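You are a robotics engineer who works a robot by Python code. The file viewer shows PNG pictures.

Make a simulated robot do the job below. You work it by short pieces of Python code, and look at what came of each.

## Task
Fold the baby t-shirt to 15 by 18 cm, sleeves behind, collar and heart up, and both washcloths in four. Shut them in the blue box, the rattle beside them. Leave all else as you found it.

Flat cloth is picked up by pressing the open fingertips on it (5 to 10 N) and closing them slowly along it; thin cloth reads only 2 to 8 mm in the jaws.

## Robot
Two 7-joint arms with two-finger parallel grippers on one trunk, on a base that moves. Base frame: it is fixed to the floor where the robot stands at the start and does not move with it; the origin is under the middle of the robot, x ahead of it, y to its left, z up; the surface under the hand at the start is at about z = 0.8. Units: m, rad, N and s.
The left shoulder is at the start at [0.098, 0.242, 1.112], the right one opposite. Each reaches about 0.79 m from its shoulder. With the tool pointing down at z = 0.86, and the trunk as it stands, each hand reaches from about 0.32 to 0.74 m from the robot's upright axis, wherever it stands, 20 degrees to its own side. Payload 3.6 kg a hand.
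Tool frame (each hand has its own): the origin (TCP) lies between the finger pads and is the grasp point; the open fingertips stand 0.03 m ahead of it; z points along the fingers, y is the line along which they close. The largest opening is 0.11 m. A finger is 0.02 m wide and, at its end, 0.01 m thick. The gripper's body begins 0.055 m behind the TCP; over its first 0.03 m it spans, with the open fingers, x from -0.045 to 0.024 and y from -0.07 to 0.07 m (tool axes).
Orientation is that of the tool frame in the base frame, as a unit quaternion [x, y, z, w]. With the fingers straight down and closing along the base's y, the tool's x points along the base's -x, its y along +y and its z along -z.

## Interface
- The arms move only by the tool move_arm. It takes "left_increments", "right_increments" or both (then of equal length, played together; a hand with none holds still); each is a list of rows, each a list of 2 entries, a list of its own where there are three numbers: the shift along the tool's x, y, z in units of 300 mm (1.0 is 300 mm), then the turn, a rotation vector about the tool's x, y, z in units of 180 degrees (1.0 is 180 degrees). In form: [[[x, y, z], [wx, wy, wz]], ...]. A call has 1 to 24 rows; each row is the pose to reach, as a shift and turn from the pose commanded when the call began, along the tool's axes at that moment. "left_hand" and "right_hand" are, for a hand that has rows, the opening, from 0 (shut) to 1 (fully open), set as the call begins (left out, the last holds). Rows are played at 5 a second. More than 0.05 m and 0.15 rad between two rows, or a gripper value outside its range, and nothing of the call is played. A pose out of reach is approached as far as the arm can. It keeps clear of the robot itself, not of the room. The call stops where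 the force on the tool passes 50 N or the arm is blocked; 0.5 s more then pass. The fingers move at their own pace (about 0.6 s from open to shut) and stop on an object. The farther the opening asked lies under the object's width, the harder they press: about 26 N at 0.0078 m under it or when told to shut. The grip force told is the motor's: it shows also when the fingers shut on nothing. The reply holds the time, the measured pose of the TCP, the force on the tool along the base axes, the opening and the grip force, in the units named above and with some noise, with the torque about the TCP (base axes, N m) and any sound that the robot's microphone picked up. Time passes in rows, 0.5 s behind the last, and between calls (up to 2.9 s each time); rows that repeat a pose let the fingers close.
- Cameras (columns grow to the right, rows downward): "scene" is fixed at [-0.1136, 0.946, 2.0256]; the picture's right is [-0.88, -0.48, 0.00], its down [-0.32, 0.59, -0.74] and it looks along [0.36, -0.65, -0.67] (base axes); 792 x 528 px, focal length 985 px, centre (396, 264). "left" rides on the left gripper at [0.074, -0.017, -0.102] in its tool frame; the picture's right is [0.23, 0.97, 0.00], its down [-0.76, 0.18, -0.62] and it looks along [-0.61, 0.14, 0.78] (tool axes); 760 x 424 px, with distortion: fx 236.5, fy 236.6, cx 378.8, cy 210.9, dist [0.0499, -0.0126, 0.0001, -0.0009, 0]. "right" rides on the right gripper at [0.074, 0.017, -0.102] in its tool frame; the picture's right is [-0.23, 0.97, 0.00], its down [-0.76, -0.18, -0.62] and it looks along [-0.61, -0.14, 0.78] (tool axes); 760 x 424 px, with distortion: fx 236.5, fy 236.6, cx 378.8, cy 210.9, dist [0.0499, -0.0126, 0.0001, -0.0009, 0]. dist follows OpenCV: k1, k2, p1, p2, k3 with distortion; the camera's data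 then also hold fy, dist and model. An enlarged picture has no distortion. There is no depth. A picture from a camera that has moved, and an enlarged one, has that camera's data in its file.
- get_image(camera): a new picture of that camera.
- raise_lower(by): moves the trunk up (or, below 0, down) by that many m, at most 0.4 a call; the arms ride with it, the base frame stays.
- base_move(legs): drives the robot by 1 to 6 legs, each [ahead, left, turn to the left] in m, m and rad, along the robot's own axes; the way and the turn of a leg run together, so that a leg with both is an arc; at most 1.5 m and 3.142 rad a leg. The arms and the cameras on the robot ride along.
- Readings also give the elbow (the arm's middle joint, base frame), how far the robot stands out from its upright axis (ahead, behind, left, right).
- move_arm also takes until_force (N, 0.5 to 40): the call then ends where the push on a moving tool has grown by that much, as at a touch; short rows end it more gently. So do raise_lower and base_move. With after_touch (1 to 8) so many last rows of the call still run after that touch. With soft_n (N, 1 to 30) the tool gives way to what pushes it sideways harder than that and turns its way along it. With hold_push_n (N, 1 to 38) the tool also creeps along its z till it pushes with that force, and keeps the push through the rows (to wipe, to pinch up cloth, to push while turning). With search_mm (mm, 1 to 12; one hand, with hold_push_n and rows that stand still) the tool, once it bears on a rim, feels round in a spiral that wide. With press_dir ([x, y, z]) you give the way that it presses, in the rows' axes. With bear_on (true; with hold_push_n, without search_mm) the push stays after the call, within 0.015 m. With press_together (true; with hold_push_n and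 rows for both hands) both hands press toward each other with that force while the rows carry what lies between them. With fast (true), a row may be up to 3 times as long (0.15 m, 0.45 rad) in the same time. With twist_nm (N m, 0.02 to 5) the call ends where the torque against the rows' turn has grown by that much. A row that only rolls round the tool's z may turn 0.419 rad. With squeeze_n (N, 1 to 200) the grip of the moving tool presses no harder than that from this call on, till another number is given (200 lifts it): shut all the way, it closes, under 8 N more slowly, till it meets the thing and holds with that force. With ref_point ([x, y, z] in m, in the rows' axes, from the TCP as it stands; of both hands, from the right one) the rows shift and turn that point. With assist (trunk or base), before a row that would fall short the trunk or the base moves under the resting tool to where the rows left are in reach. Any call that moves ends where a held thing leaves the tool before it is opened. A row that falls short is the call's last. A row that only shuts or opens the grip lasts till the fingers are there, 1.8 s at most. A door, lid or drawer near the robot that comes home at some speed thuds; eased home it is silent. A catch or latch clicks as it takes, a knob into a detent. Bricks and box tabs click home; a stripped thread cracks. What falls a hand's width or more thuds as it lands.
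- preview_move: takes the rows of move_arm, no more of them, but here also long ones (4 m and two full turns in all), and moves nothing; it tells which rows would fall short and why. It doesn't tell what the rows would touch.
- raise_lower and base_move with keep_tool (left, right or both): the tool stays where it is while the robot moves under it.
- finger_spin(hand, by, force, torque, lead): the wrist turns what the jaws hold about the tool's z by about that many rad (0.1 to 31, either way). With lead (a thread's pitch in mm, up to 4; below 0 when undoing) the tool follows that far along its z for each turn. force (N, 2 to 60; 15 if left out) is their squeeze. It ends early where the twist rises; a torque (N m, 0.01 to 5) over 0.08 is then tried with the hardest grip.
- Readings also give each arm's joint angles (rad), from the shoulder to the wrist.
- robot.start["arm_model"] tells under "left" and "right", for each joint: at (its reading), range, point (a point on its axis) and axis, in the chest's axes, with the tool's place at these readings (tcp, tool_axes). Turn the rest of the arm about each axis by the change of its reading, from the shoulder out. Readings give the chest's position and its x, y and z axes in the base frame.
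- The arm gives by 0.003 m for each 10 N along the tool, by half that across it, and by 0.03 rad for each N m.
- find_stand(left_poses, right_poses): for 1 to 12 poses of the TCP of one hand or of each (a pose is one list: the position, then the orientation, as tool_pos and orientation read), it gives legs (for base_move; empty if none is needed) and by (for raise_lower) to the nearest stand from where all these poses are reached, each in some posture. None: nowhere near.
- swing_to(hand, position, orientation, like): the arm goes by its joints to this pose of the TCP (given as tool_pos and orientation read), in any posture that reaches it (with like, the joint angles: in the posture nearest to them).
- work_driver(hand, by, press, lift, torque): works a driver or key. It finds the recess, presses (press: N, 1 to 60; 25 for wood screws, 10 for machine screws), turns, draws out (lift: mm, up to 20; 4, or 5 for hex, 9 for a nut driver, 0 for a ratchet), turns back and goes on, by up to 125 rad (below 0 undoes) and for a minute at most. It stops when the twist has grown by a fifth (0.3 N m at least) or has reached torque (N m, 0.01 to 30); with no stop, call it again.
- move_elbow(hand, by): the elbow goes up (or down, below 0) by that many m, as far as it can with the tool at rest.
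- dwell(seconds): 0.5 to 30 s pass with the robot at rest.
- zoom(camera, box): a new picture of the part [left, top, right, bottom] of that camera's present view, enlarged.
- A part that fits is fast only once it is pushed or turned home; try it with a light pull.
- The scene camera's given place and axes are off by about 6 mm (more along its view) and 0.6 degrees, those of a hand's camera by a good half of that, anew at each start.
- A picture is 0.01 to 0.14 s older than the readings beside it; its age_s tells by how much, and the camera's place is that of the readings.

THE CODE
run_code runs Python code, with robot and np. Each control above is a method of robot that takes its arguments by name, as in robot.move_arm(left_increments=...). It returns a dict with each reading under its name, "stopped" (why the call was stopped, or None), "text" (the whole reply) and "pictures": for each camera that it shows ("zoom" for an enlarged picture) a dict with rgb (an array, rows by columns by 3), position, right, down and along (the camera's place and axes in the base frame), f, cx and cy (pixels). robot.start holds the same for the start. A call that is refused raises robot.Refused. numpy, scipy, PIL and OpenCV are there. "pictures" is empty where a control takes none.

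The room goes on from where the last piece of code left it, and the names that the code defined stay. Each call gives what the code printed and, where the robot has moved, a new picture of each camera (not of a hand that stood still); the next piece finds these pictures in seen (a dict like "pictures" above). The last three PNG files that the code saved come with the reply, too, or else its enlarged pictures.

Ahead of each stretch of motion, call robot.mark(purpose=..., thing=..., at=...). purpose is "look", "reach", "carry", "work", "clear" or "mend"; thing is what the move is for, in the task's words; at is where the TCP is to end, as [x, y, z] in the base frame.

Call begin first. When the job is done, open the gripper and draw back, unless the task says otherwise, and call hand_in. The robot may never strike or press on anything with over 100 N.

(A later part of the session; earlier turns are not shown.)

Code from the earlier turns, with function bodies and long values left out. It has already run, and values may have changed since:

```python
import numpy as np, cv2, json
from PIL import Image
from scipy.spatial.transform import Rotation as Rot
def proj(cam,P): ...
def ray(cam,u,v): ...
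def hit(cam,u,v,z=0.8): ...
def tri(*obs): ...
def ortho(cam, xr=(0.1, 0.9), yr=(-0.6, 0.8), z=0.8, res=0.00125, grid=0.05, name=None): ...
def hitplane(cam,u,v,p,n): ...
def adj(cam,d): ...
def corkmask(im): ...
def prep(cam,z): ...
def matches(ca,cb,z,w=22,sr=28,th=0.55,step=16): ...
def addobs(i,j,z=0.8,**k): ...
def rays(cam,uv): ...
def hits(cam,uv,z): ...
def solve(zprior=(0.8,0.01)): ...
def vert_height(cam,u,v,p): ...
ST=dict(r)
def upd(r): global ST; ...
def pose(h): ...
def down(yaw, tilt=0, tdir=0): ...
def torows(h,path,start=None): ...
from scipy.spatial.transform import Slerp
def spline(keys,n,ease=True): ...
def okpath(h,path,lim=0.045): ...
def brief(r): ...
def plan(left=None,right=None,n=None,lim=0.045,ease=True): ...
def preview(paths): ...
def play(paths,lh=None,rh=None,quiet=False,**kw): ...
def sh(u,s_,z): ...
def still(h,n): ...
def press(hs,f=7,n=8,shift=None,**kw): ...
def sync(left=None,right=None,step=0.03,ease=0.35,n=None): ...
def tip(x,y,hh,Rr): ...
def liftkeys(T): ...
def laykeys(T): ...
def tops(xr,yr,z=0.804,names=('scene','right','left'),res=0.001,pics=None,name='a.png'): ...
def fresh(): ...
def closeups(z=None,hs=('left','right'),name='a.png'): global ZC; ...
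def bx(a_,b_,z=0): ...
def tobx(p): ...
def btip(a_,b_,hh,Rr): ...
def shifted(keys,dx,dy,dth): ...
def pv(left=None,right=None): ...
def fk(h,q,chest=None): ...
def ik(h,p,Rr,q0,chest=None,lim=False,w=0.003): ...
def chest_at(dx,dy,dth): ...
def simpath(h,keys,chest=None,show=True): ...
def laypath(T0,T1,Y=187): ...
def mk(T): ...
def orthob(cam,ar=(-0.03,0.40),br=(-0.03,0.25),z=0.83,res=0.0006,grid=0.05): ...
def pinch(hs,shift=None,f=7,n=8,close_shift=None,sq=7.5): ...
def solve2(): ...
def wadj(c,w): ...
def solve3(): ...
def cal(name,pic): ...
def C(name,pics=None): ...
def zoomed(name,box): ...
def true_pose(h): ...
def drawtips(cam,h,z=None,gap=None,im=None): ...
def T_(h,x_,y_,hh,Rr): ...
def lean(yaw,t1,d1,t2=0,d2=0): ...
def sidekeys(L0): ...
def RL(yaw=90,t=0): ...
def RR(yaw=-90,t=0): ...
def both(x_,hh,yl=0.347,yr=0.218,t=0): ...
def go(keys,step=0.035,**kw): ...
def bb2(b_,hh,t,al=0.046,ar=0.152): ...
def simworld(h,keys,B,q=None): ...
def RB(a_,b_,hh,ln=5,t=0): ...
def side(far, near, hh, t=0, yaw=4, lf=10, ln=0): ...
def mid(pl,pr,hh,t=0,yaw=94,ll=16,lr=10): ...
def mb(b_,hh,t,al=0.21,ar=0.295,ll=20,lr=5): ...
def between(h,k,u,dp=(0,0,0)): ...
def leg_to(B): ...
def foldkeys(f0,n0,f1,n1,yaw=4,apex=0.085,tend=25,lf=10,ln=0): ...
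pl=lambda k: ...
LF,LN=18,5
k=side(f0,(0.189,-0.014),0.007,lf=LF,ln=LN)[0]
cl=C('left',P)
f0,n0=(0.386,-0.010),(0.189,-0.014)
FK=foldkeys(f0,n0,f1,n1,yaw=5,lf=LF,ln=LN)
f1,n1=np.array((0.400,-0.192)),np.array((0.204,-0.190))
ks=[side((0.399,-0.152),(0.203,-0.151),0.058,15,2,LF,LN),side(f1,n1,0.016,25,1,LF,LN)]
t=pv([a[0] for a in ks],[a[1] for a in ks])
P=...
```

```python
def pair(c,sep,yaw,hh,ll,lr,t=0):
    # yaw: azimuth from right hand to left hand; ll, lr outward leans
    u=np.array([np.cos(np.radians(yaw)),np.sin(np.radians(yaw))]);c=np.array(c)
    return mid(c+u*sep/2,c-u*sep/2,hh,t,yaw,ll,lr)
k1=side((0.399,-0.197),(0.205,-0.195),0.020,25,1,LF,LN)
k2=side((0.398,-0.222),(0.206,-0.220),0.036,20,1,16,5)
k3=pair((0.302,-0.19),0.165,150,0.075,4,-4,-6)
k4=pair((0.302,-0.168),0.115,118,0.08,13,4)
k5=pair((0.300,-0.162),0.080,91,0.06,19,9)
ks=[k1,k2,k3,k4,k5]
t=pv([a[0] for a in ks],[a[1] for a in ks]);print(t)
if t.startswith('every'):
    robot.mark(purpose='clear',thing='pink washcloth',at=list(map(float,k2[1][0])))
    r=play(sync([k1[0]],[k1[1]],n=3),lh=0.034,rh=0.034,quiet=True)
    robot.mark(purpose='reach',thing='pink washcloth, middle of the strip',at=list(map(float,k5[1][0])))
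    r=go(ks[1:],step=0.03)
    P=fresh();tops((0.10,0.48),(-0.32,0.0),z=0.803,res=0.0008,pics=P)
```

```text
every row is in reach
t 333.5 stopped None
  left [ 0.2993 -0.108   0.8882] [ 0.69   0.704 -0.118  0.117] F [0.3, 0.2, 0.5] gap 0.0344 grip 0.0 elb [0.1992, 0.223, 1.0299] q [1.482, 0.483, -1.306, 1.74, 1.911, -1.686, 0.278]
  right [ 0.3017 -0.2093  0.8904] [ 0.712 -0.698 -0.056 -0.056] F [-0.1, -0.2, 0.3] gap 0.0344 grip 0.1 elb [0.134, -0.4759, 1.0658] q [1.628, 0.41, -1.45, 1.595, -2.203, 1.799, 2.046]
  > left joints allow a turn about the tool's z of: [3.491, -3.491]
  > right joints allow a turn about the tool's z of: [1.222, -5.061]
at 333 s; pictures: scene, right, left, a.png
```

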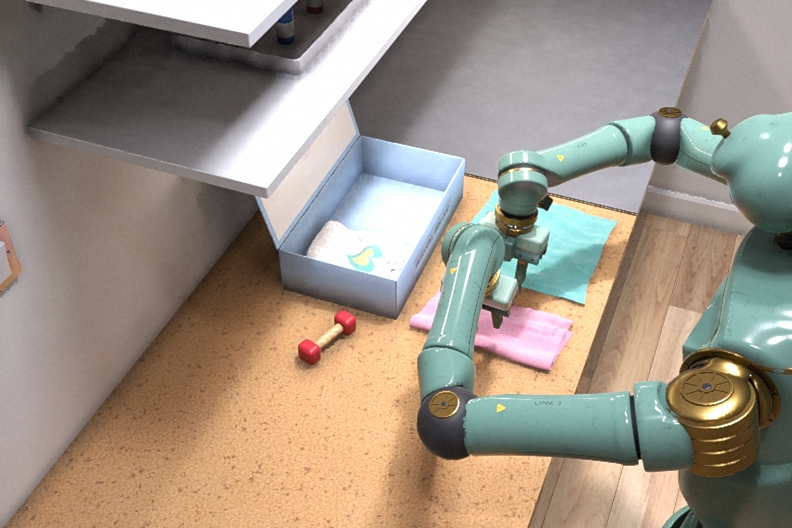

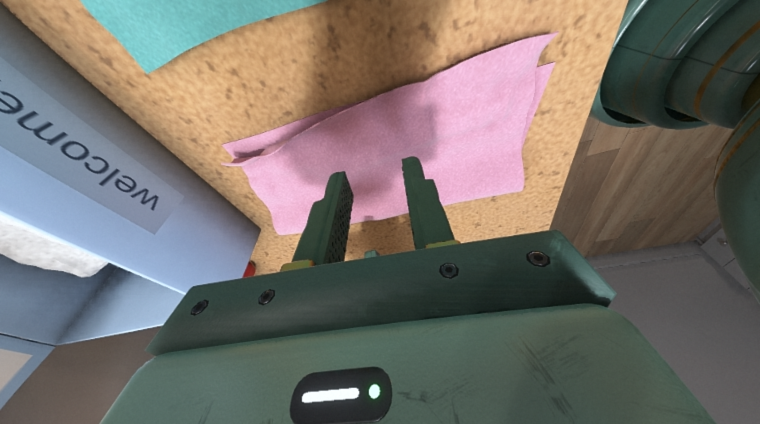

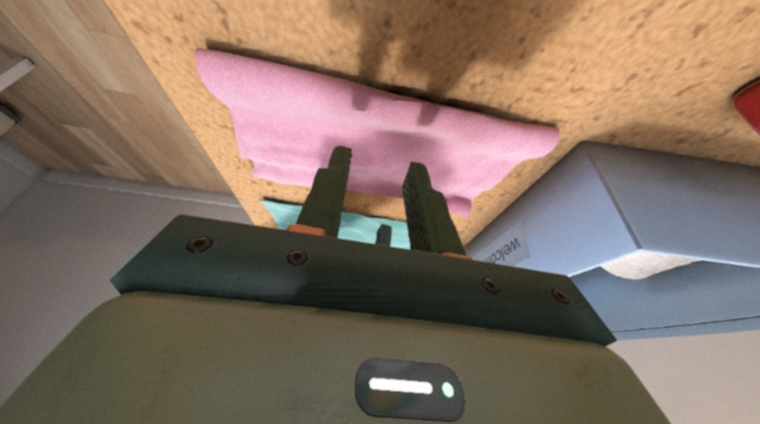

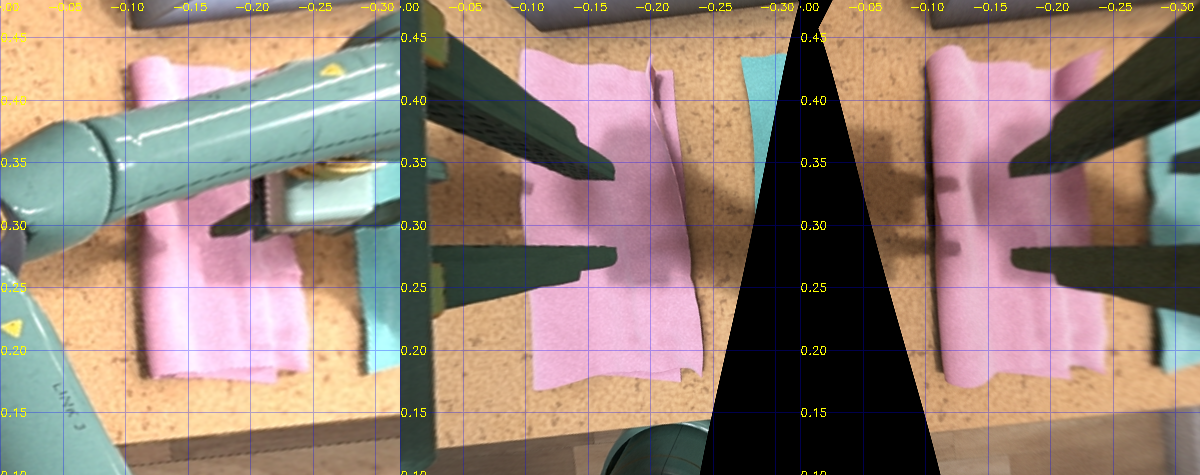

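```python
def simq(h,keys,B,q=None,ch=None):
    x0,y0,th=ST['robot x, y, heading'];d=(B[0]-x0,B[1]-y0,B[2]-th);ch=ch or chest_at(*d)
    q=np.array(ST[h+'_joint angles']) if q is None else q
    p,R_=fk(h,q,ch)[:2];prev=(p,R_ if isinstance(R_,Rot) else Rot.from_matrix(R_));out=[]
    for k in keys:
        for u in np.linspace(0.2,1,5):
            pz=(prev[0]*(1-u)+k[0]*u,Slerp([0,1],Rot.concatenate([prev[1],k[1]]))(u));q,e=ik(h,pz[0],pz[1],q,ch)
        prev=k;pts=fk(h,q,ch)[2];out.append((q.copy(),e,tobx(pts[3]),tobx(pts[5])))
    return out
x0,y0,th=ST['robot x, y, heading']
for B in [(0.010,-0.07,-0.2),(0.010,-0.07,-0.3),(0.007,-0.04,-0.3),(0.007,-0.04,-0.4),(0.012,-0.10,-0.3),(0.004,-0.01,-0.4)]:
  for t1 in(10,):
    keys=[mb(0.07,0.122,-6,0.205,0.281,21,5),mb(0.088,0.065,0,0.205,0.281,21,5),mb(0.135,0.014,t1,0.205,0.281,21,5)]
    d=(B[0]-x0,B[1]-y0,B[2]-th)
    o=simq('right',[k[1] for k in keys],B);o2=simq('left',[k[0] for k in keys],B)
    print(B,t1,'elb a',[round(a[2][0],3) for a in o],'j4 R',[round(a[0][3],2) for a in o],'L',[round(a[0][3],2) for a in o2],'j2L',round(o2[-1][0][1],2),pv(shifted([k[0] for k in keys],*d),shifted([k[1] for k in keys],*d))[:90])
```

```text
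(0.01, -0.07, -0.2) 10 elb a [np.float64(0.372), np.float64(0.376), np.float64(0.362)] j4 R [np.float64(1.14), np.float64(1.18), np.float64(1.07)] L [np.float64(1.04), np.float64(1.05), np.float64(0.93)] j2L -0.07 every row is in reach
(0.01, -0.07, -0.3) 10 elb a [np.float64(0.344), np.float64(0.35), np.float64(0.332)] j4 R [np.float64(0.94), np.float64(0.98), np.float64(0.85)] L [np.float64(1.23), np.float64(1.24), np.float64(1.14)] j2L 0.12 every row is in reach
(0.007, -0.04, -0.3) 10 elb a [np.float64(0.318), np.float64(0.325), np.float64(0.305)] j4 R [np.float64(0.87), np.float64(0.91), np.float64(0.77)] L [np.float64(1.07), np.float64(1.07), np.float64(0.96)] j2L 0.0 every row is in reach
(0.007, -0.04, -0.4) 10 elb a [np.float64(0.269), np.float64(0.281), np.float64(0.227)] j4 R [np.float64(0.52), np.float64(0.61), np.float64(0.23)] L [np.float64(1.25), np.float64(1.26), np.float64(1.16)] j2L 0.19 every row is in reach
(0.012, -0.1, -0.3) 10 elb a [np.float64(0.366), np.float64(0.371), np.float64(0.353)] j4 R [np.float64(0.98), np.float64(1.02), np.float64(0.9)] L [np.float64(1.36), np.float64(1.37), np.float64(1.28)] j2L 0.23 every row is in reach
(0.004, -0.01, -0.4) 10 elb a [np.float64(0.22), np.float64(0.241), np.float64(0.206)] j4 R [np.float64(0.28), np.float64(0.43), np.float64(0.19)] L [np.float64(1.09), np.float64(1.09), np.float64(0.98)] j2L 0.07 right hand would fall short: row 12 (row 12: the arm is stretched; short by 0.022 m and 0.
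at 333 s; pictures: scene
```

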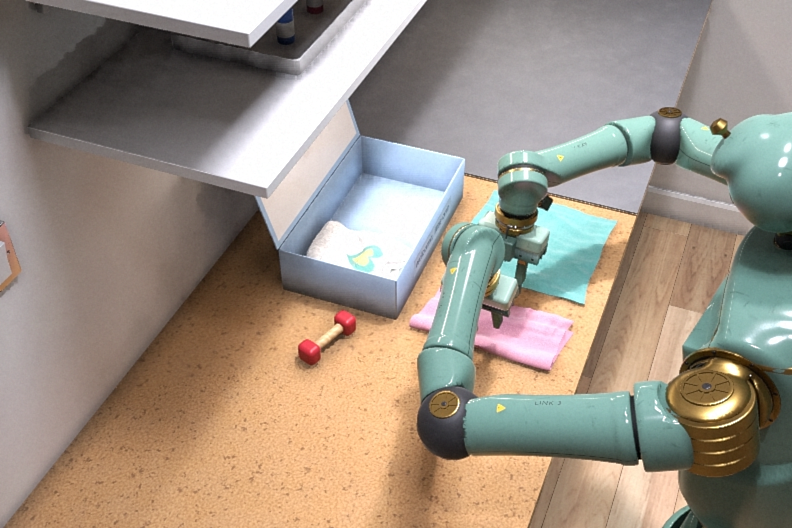

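```python
for B in [(-0.01,-0.055,-0.27)]:
    keys=[mb(0.07,0.122,-3,0.205,0.281,21,5),mb(0.088,0.065,2,0.205,0.281,21,5),mb(0.135,0.014,12,0.205,0.281,21,5)]
    d=(B[0]-x0,B[1]-y0,B[2]-th)
    o=simq('right',[k[1] for k in keys],B);o2=simq('left',[k[0] for k in keys],B)
    print(B,'elb a',[round(a[2][0],3) for a in o],'j4 R',[round(a[0][3],2) for a in o],'L',[round(a[0][3],2) for a in o2],pv(shifted([k[0] for k in keys],*d),shifted([k[1] for k in keys],*d))[:90])
k=pair((0.300,-0.167),0.074,91,0.012,18,9)
t=pv([k[0]],[k[1]]);print(t)
if t.startswith('every'):
    r=go([k],step=0.02,quiet=True,lh=0.036,rh=0.036)
    closeups(0.803,name='b.png')
    r=pinch(['left','right'],f=7,n=7)
    closeups()
```

```text
(-0.01, -0.055, -0.27) elb a [np.float64(0.331), np.float64(0.333), np.float64(0.312)] j4 R [np.float64(0.91), np.float64(0.92), np.float64(0.77)] L [np.float64(1.04), np.float64(1.03), np.float64(0.91)] every row is in reach
every row is in reach
t 336.5 stopped None
  left [ 0.2973 -0.1202  0.829 ] [ 0.692  0.705 -0.107  0.111] F [0.1, 2.3, 6.8] gap 0.0344 grip 0.0 elb [0.1921, 0.208, 0.998] q [1.377, 0.428, -1.344, 1.67, 1.758, -1.613, 0.222]
  right [ 0.3017 -0.2105  0.833 ] [ 0.71  -0.7   -0.055 -0.055] F [0.5, -0.2, 5.6] gap 0.0343 grip 0.1 elb [0.1289, -0.472, 1.034] q [1.522, 0.401, -1.48, 1.553, -2.255, 1.702, 2.061]
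  > left joints allow a turn about the tool's z of: [3.142, -2.793]
  > right joints allow a turn about the tool's z of: [1.222, -5.236]
t 340.0 stopped None
  left [ 0.2973 -0.1216  0.8292] [ 0.693  0.704 -0.108  0.111] F [0.0, 0.5, 7.9] gap 0.0032 grip 9.1 elb [0.193, 0.207, 0.9981] q [1.375, 0.426, -1.342, 1.669, 1.756, -1.609, 0.218]
  right [ 0.3007 -0.2091  0.8327] [ 0.711 -0.699 -0.052 -0.057] F [0.6, 0.4, 7.0] gap 0.0025 grip 8.1 elb [0.1289, -0.472, 1.034] q [1.52, 0.401, -1.482, 1.56, -2.26, 1.698, 2.066]
  > left joints allow a turn about the tool's z of: [3.142, -2.793]
  > right joints allow a turn about the tool's z of: [1.222, -5.236]
at 340 s; pictures: scene, right, left, b.png, a.png
```

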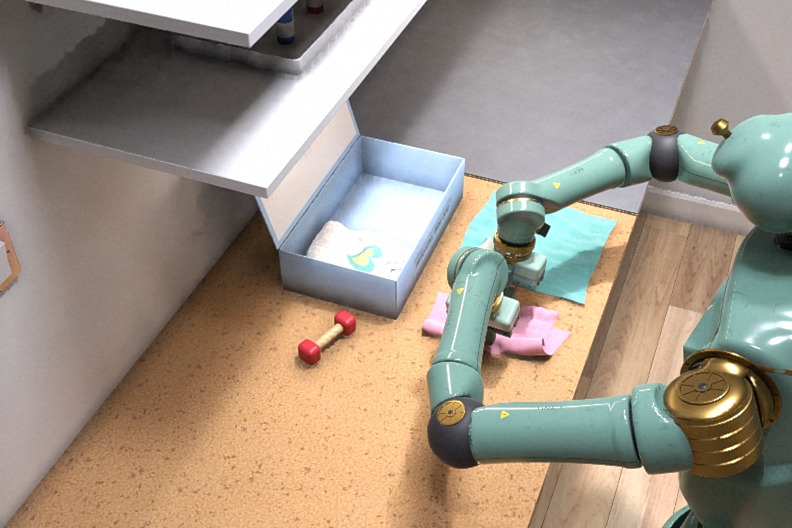

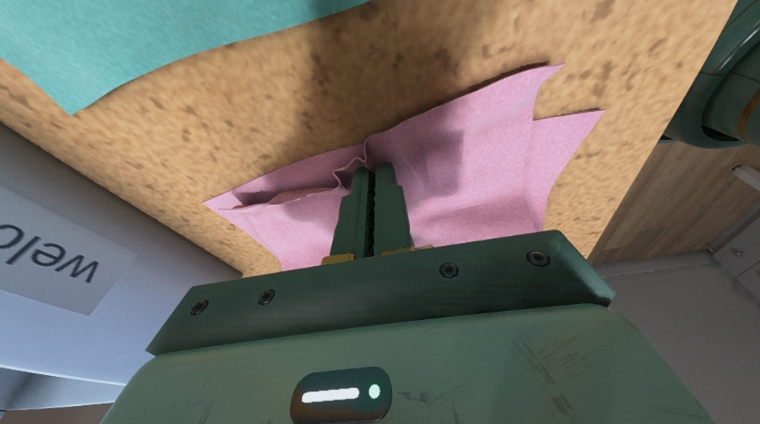

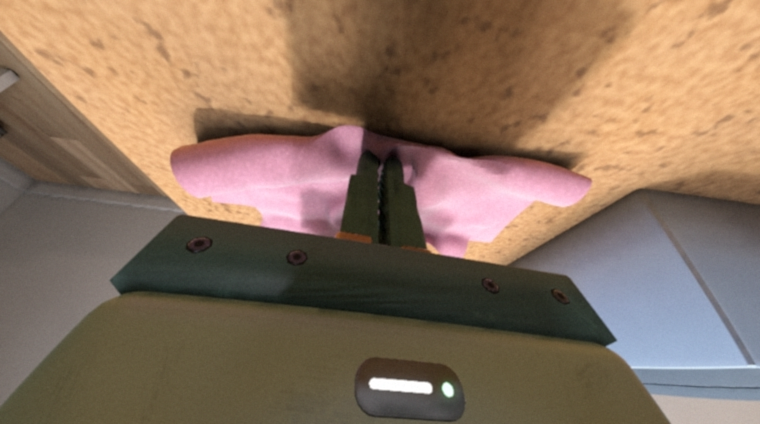

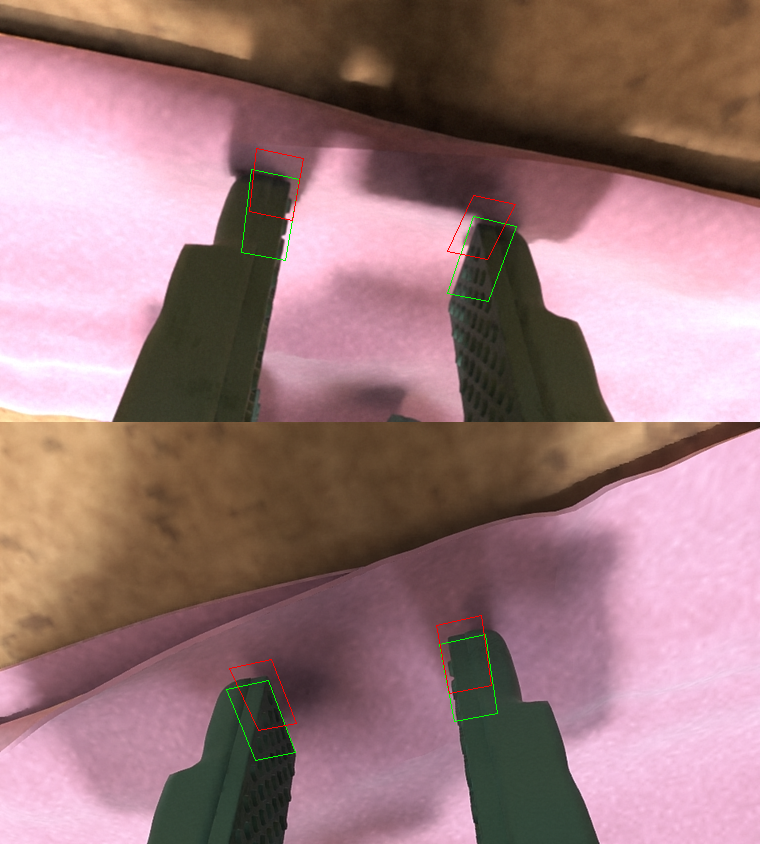

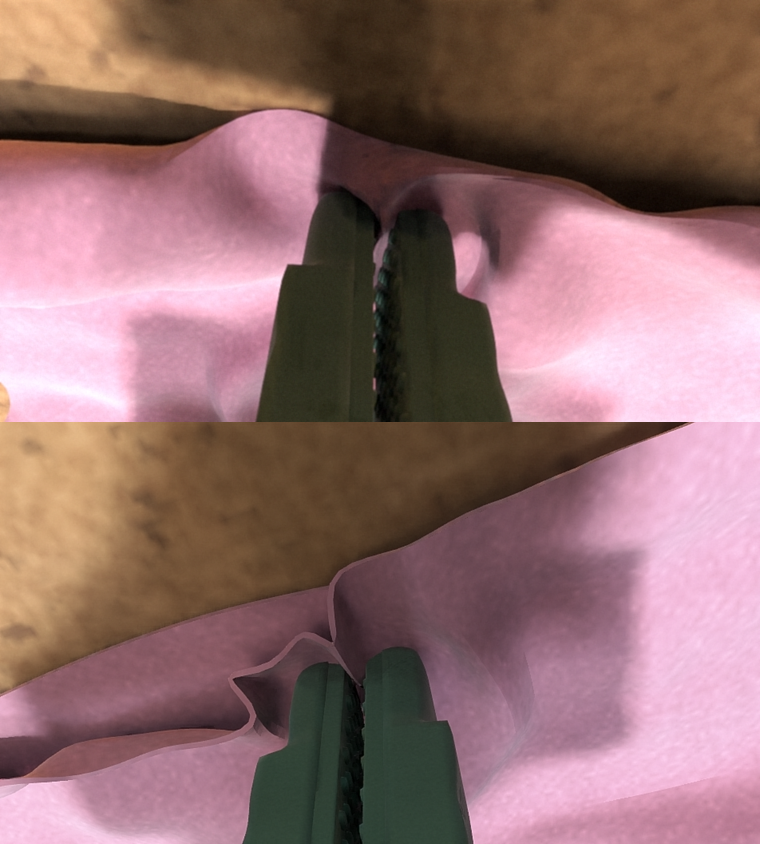

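```python
robot.mark(purpose='mend',thing='pink washcloth, smooth the top layer back',at=[0.305,-0.209,0.833])
dR=pose('right')[1].inv().apply([0.004,0,0.0003])/0.3;dL=pose('left')[1].inv().apply([0.001,0,0.0003])/0.3
r=upd(robot.move_arm(left_increments=[[list(map(float,dL)),[0,0,0]]]*3,right_increments=[[list(map(float,dR)),[0,0,0]]]*3,left_hand=0.035/0.11,right_hand=0.035/0.11,squeeze_n=20));brief(r)
ks=[pair((0.295,-0.167),0.074,91,0.03,18,9),pair((0.24,-0.167),0.075,91,0.048,18,9),pair((0.197,-0.167),0.076,91,0.032,17,10,-3)]
t=pv([a[0] for a in ks],[a[1] for a in ks]);print(t)
if t.startswith('every'):
    robot.mark(purpose='reach',thing='pink washcloth, near end',at=list(map(float,ks[-1][1][0])))
    r=go(ks,step=0.025)
    P=fresh();tops((0.10,0.48),(-0.32,0.0),z=0.803,res=0.0008,pics=P)
    closeups(0.802,name='b.png')
```

```text
t 340.7 stopped None
  left [ 0.2984 -0.1213  0.8291] [ 0.692  0.705 -0.108  0.11 ] F [-0.2, 0.0, 6.0] gap 0.0346 grip 0.0 elb [0.193, 0.207, 0.9981] q [1.377, 0.426, -1.342, 1.663, 1.761, -1.611, 0.215]
  right [ 0.3051 -0.21    0.833 ] [ 0.711 -0.7   -0.053 -0.053] F [0.6, -0.6, 7.5] gap 0.0339 grip 0.0 elb [0.1312, -0.469, 1.0349] q [1.527, 0.389, -1.484, 1.532, -2.253, 1.703, 2.049]
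  > left joints allow a turn about the tool's z of: [3.142, -2.793]
  > right joints allow a turn about the tool's z of: [1.222, -5.236]
every row is in reach
t 342.8 stopped None
  left [ 0.1973 -0.115   0.8586] [ 0.69   0.708 -0.123  0.088] F [0.7, 0.4, 0.2] gap 0.0351 grip 0.0 elb [0.193, 0.2288, 1.0161] q [1.438, 0.504, -1.426, 2.053, 1.81, -1.656, 0.576]
  right [ 0.2    -0.2133  0.8586] [ 0.709 -0.699 -0.084 -0.045] F [0.2, -0.3, 0.0] gap 0.0344 grip 0.1 elb [0.103, -0.5171, 1.0331] q [1.496, 0.564, -1.445, 1.995, -2.265, 1.785, 2.292]
  > left joints allow a turn about the tool's z of: [3.665, -2.443]
  > right joints allow a turn about the tool's z of: [1.047, -5.411]
at 343 s; pictures: scene, right, left, a.png, b.png
```

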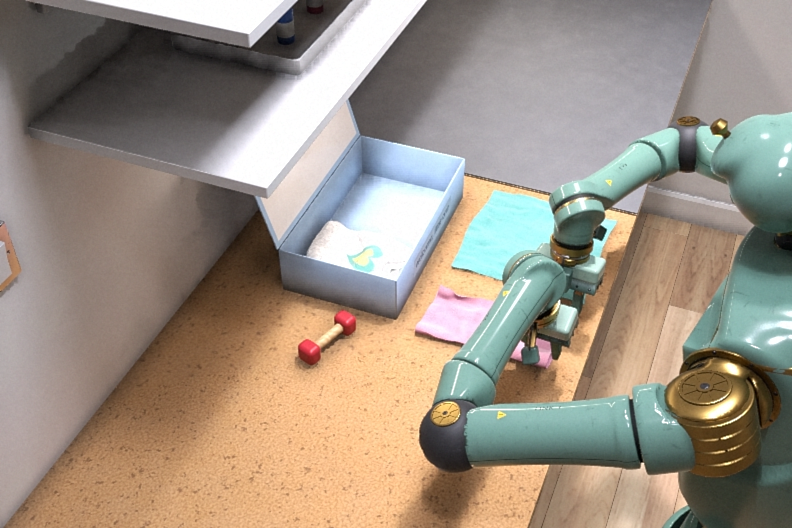

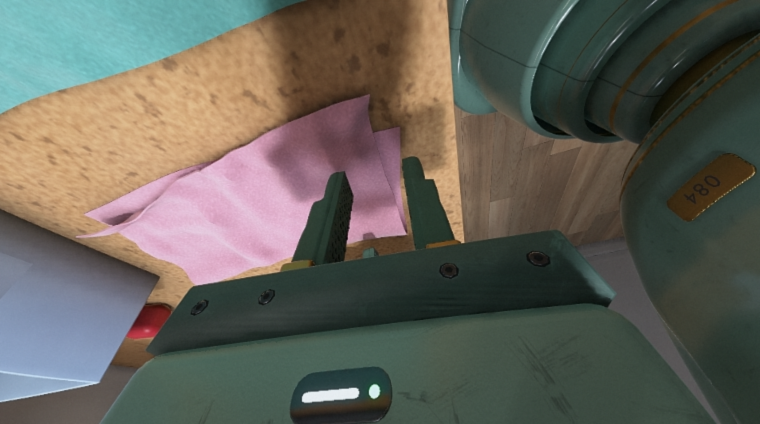

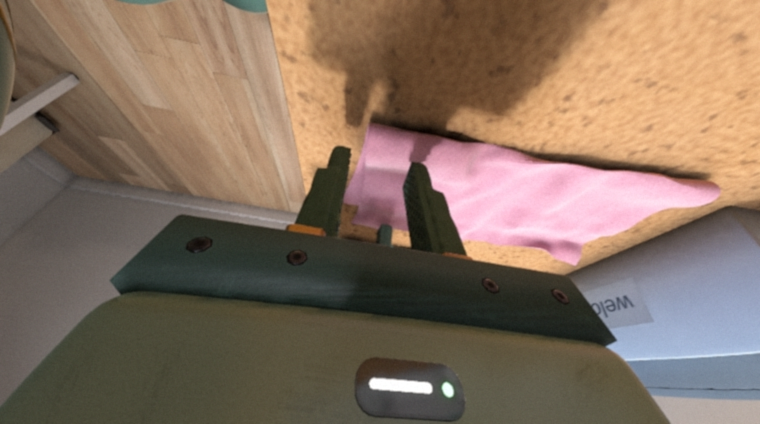

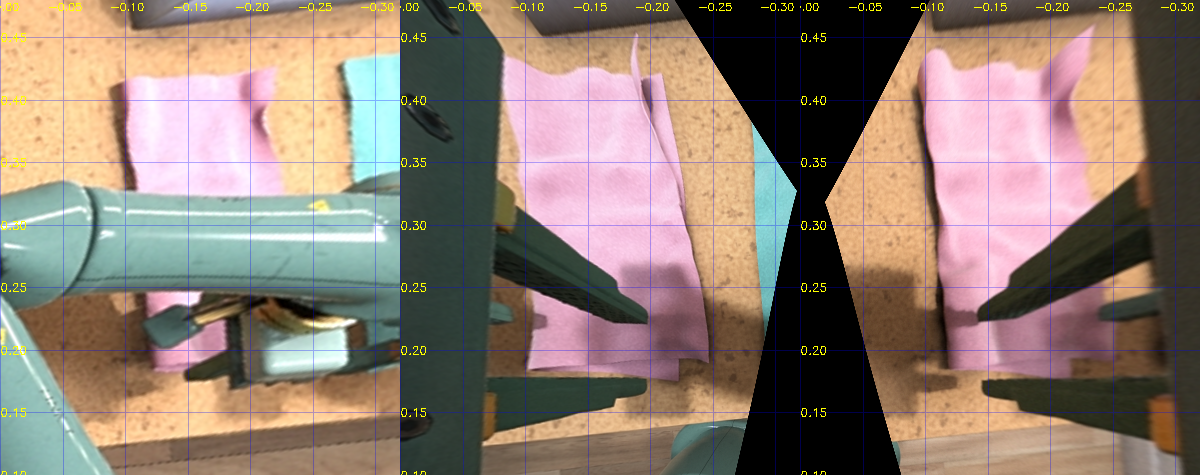

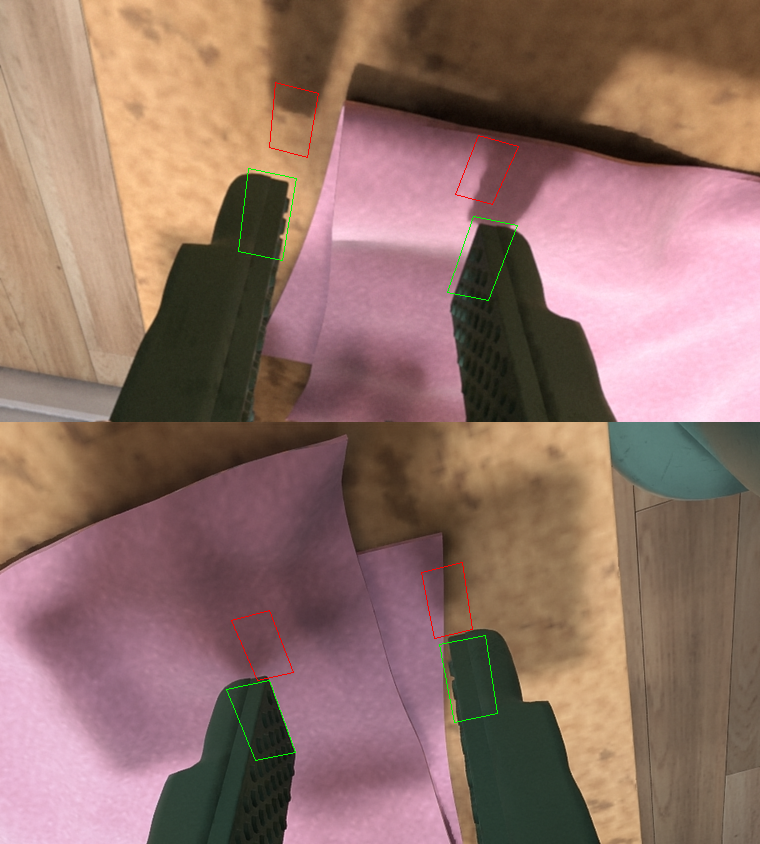

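```python
kl=mid((0.207,-0.135),(0.209,-0.205),0.009,1,91,18,10)[0];kr=mid((0.207,-0.135),(0.209,-0.205),0.009,2,91,18,10)[1]
t=pv([kl],[kr]);print(t)
if t.startswith('every'):
    r=go([(kl,kr)],step=0.015,quiet=True,lh=0.037,rh=0.040)
    closeups(0.802,name='b.png')
    r=pinch(['left','right'],f=7,n=7,close_shift={'left':[0.008,0,0],'right':[0.009,0,0]})
    closeups()
```

```text
every row is in reach
t 346.0 stopped None
  left [ 0.2057 -0.1249  0.8297] [ 0.694  0.703 -0.106  0.114] F [1.8, 0.8, 7.0] gap 0.0374 grip 0.0 elb [0.1871, 0.2219, 0.9951] q [1.368, 0.476, -1.445, 2.012, 1.655, -1.614, 0.538]
  right [ 0.2095 -0.2117  0.8327] [ 0.712 -0.697 -0.05  -0.07 ] F [-0.5, -0.4, 8.5] gap 0.0398 grip 0.1 elb [0.1009, -0.5141, 1.02] q [1.452, 0.557, -1.485, 1.99, -2.377, 1.717, 2.323]
  > left joints allow a turn about the tool's z of: [3.491, -2.443]
  > right joints allow a turn about the tool's z of: [1.047, -5.585]
t 348.6 stopped None
  left [ 0.214  -0.1254  0.8294] [ 0.694  0.702 -0.105  0.117] F [0.2, 0.9, 9.2] gap 0.0045 grip 6.2 elb [0.1871, 0.2219, 0.9951] q [1.367, 0.476, -1.436, 1.986, 1.656, -1.606, 0.503]
  right [ 0.2179 -0.2114  0.8322] [ 0.711 -0.698 -0.047 -0.07 ] F [-1.2, 0.2, 6.3] gap 0.0141 grip 4.8 elb [0.1031, -0.511, 1.021] q [1.457, 0.545, -1.484, 1.958, -2.375, 1.714, 2.309]
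  > left joints allow a turn about the tool's z of: [3.491, -2.443]
  > right joints allow a turn about the tool's z of: [1.047, -5.585]
at 349 s; pictures: scene, right, left, b.png, a.png
```

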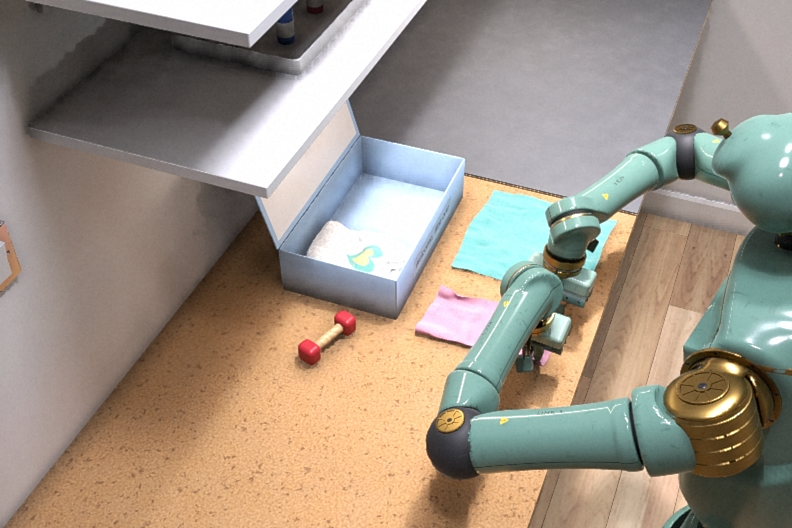

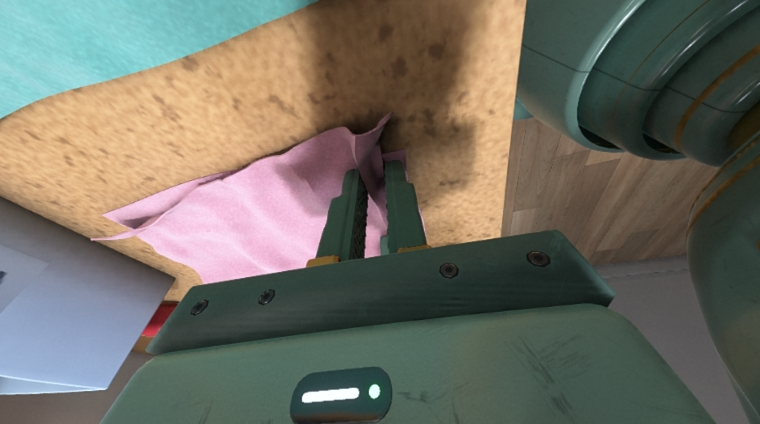

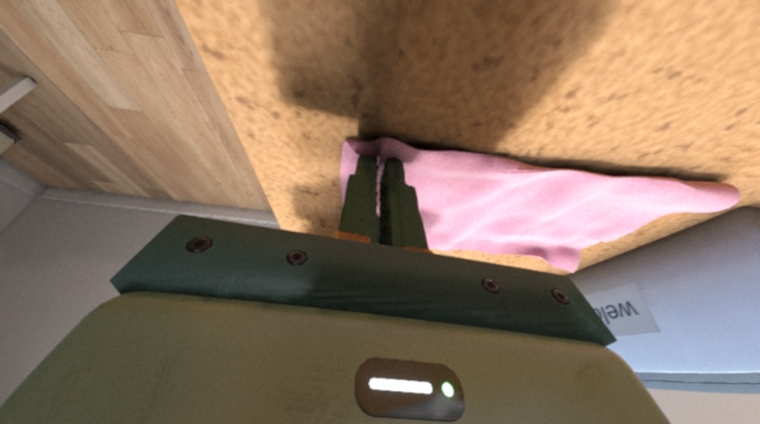

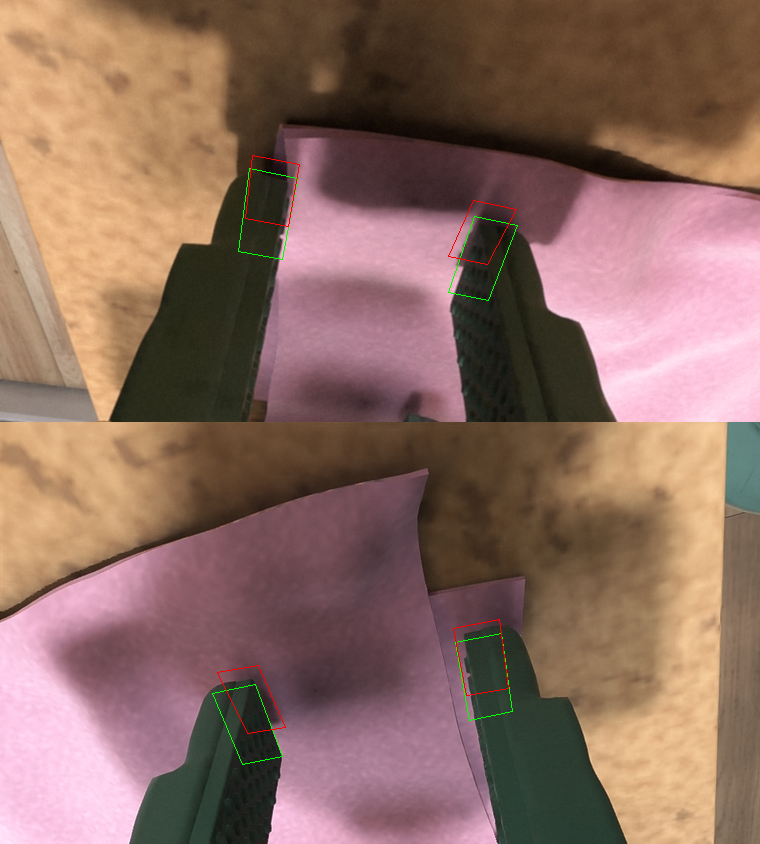

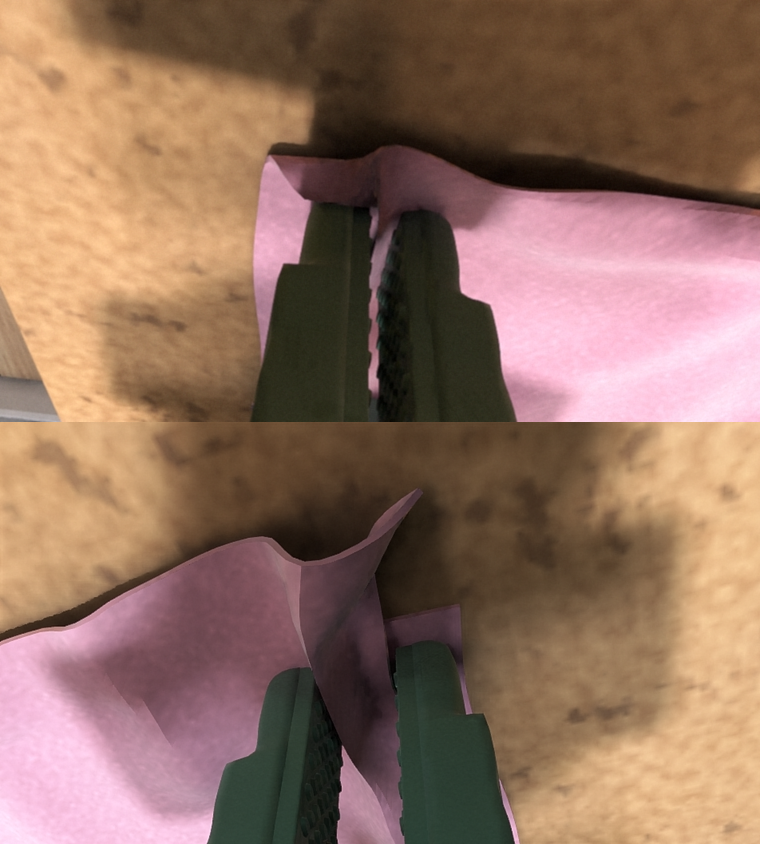

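```python
r=upd(robot.move_arm(left_increments=still('left',4),right_increments=still('right',4),left_hand=0.0,right_hand=0.0,hold_push_n=6,squeeze_n=16));brief(r)
closeups()
```

```text
t 349.6 stopped None
  left [ 0.2141 -0.1252  0.8295] [ 0.694  0.703 -0.105  0.117] F [2.8, -0.7, 5.7] gap 0.0022 grip 15.8 elb [0.1881, 0.2219, 0.9959] q [1.37, 0.475, -1.438, 1.988, 1.656, -1.607, 0.51]
  right [ 0.2183 -0.2114  0.8322] [ 0.711 -0.698 -0.048 -0.071] F [-1.2, -0.1, 6.1] gap 0.0125 grip 14.7 elb [0.1031, -0.511, 1.021] q [1.457, 0.546, -1.482, 1.958, -2.374, 1.714, 2.307]
  > left joints allow a turn about the tool's z of: [3.491, -2.443]
  > right joints allow a turn about the tool's z of: [1.047, -5.585]
at 350 s; pictures: scene, a.png
```

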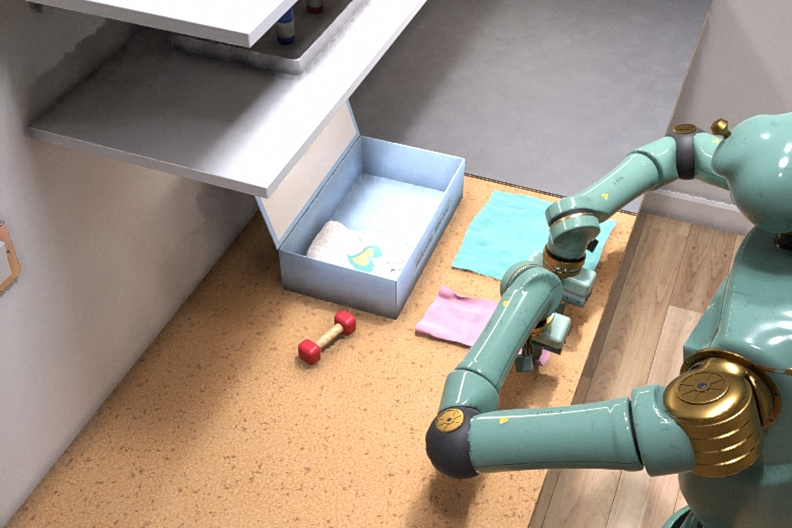

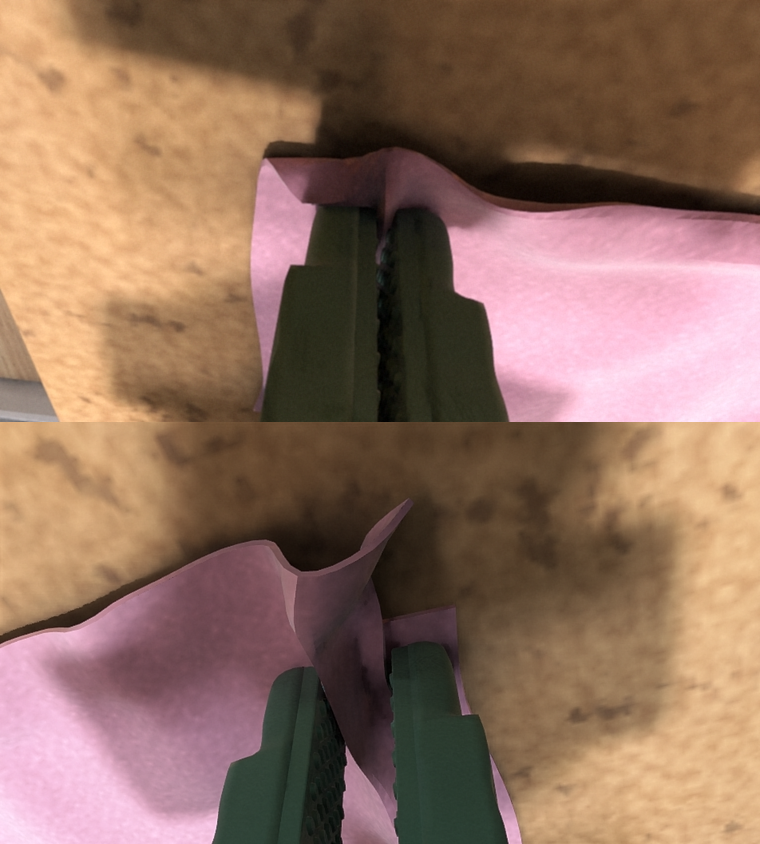

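```python
r=upd(robot.move_arm(right_increments=still('right',5),right_hand=0.0,hold_push_n=3,squeeze_n=22));brief(r)
closeups()
zr=zoomed('right',[300,90,460,180]);Image.fromarray(zr['rgb']).save('z.png')
```

```text
t 350.8 stopped None
  left [ 0.2142 -0.1254  0.8295] [ 0.694  0.703 -0.104  0.117] F [2.0, 1.1, 6.3] gap 0.0022 grip 16.5 elb [0.1878, 0.2208, 0.9951] q [1.37, 0.475, -1.438, 1.99, 1.653, -1.607, 0.511]
  right [ 0.2182 -0.2116  0.8324] [ 0.711 -0.698 -0.047 -0.072] F [0.2, 0.8, 3.6] gap 0.0113 grip 23.6 elb [0.1019, -0.5118, 1.0209] q [1.456, 0.548, -1.482, 1.962, -2.375, 1.712, 2.307]
  > right joints allow a turn about the tool's z of: [1.047, -5.585]
at 351 s; pictures: scene, a.png, z.png
```

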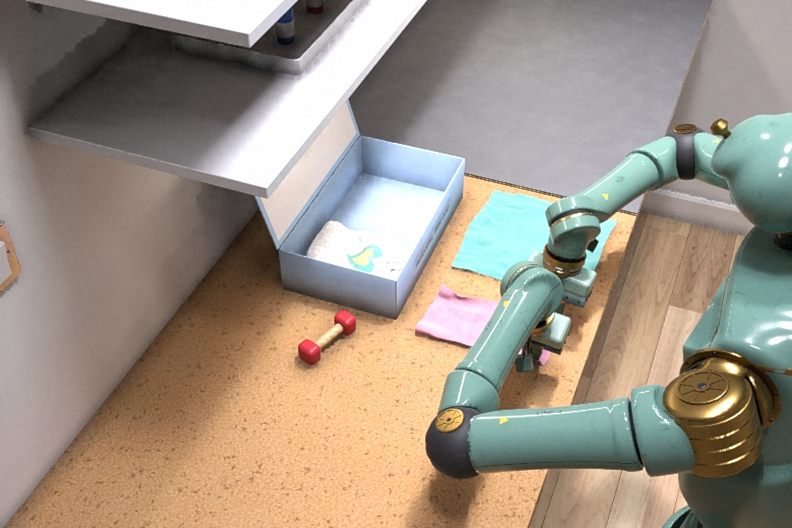

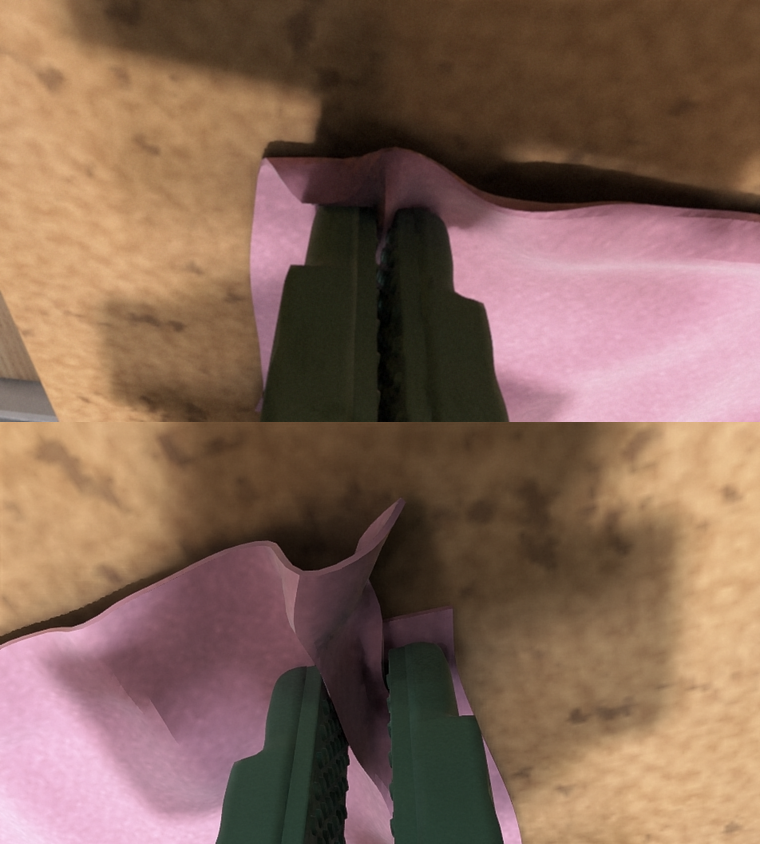

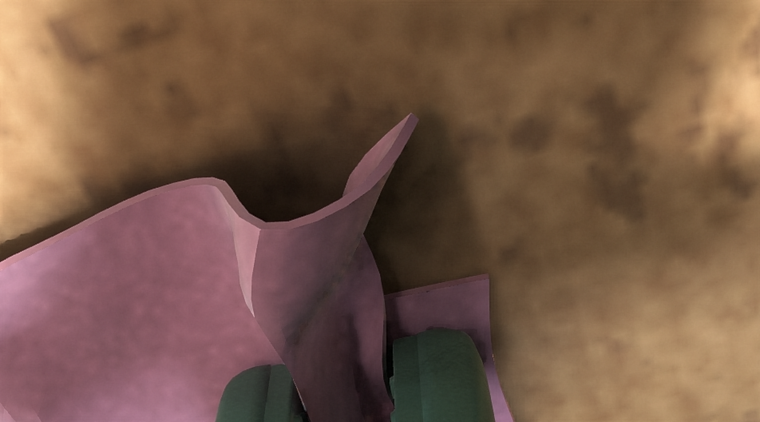

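```python
k=mid((0.219,-0.135),(0.223,-0.205),0.026,0,91,18,10)
robot.mark(purpose='work',thing='pink washcloth, second fold',at=[0.39,-0.205,0.846])
r=go([k],step=0.012,lh=0,rh=0,squeeze_n=18)
closeups()
```

```text
t 351.8 stopped None
  left [ 0.2176 -0.1222  0.8524] [ 0.693  0.704 -0.109  0.113] F [1.0, -3.4, 0.0] gap 0.0022 grip 15.9 elb [0.1932, 0.224, 1.0111] q [1.424, 0.487, -1.421, 2.002, 1.74, -1.632, 0.522]
  right [ 0.2232 -0.2125  0.8546] [ 0.711 -0.697 -0.065 -0.064] F [-0.7, 3.7, -0.1] gap 0.0118 grip 16.6 elb [0.1062, -0.512, 1.0321] q [1.496, 0.545, -1.449, 1.937, -2.3, 1.754, 2.262]
  > left joints allow a turn about the tool's z of: [3.491, -2.443]
  > right joints allow a turn about the tool's z of: [1.047, -5.411]
at 352 s; pictures: scene, right, left, a.png
```

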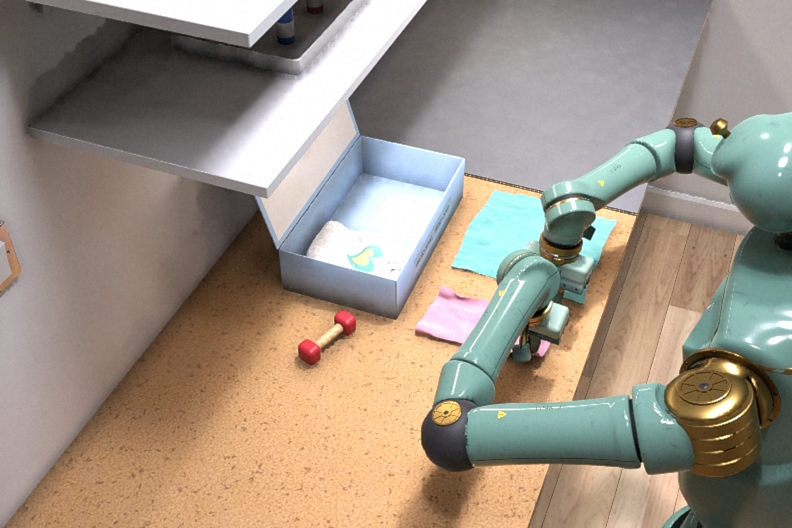

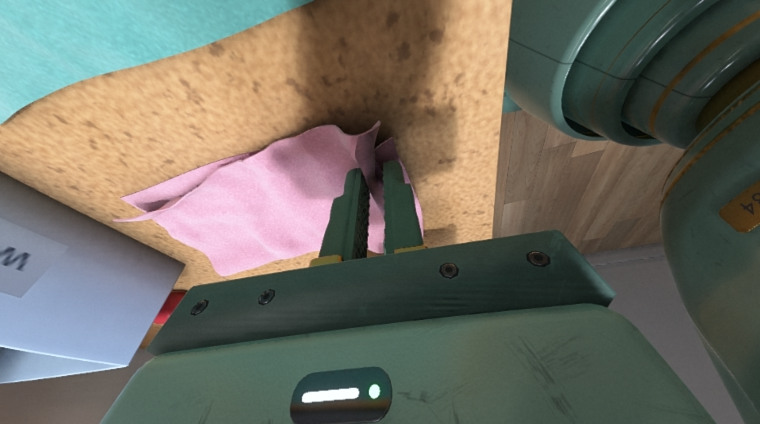

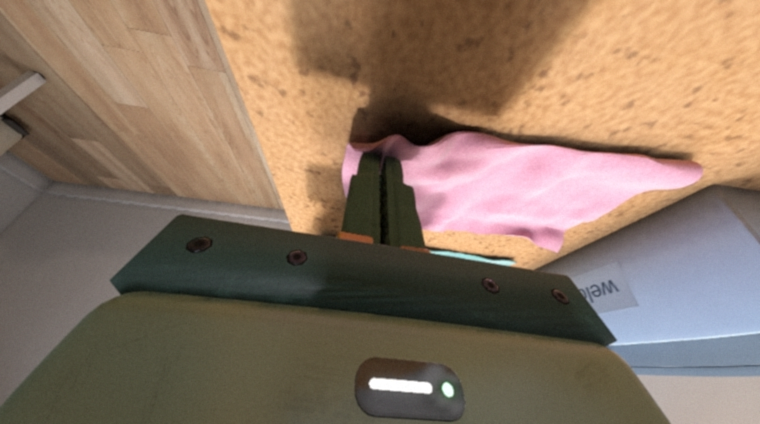

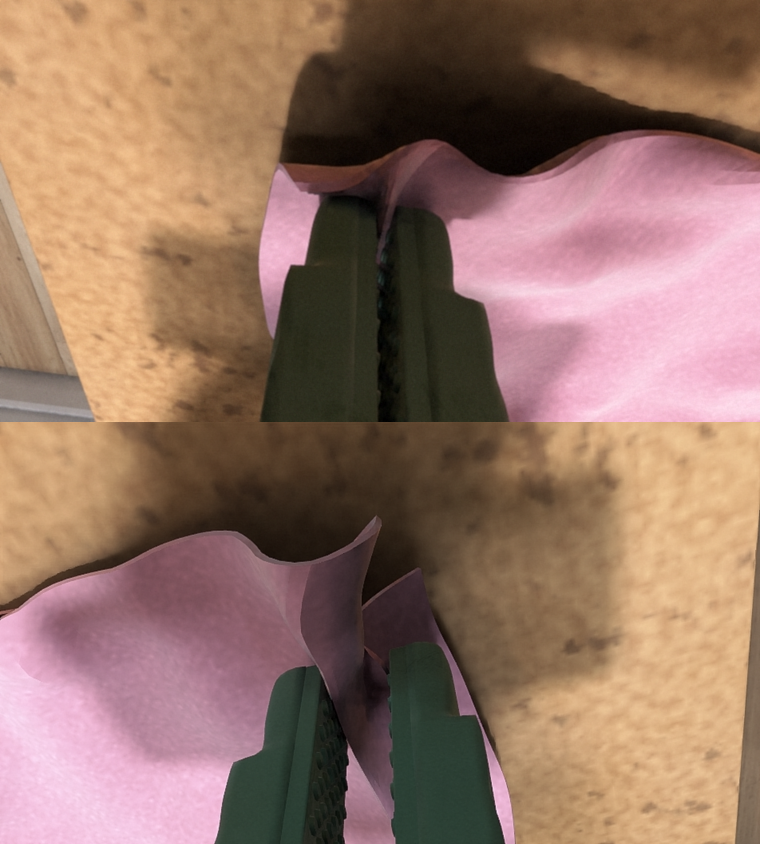

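```python
c=ZC['right']
for zz in(0.801,0.806,0.811,0.816,0.821): print(zz,np.round(hit(c,419,569-422,zz),4))
pre=hit(zr,489,275,0.801);print('before',pre,proj(c,pre))
p,R_=true_pose('right');print('tip',p+R_.apply([0,0,0.03]))
z1=zoomed('right',[320,100,440,170]);z2=zoomed('scene',[480,290,600,380])
Image.fromarray(z1['rgb']).save('z1.png');Image.fromarray(z2['rgb']).save('z2.png')
```

```text
0.801 [ 0.2074 -0.2166  0.801 ]
0.806 [ 0.2073 -0.2197  0.806 ]
0.811 [ 0.2072 -0.2228  0.811 ]
0.816 [ 0.2071 -0.2259  0.816 ]
0.821 [ 0.207 -0.229  0.821]
before [ 0.1983 -0.2212  0.801 ] [459.8063 118.3174]
tip [ 0.2226 -0.2042  0.8249]
at 352 s; pictures: z1.png, z2.png
```

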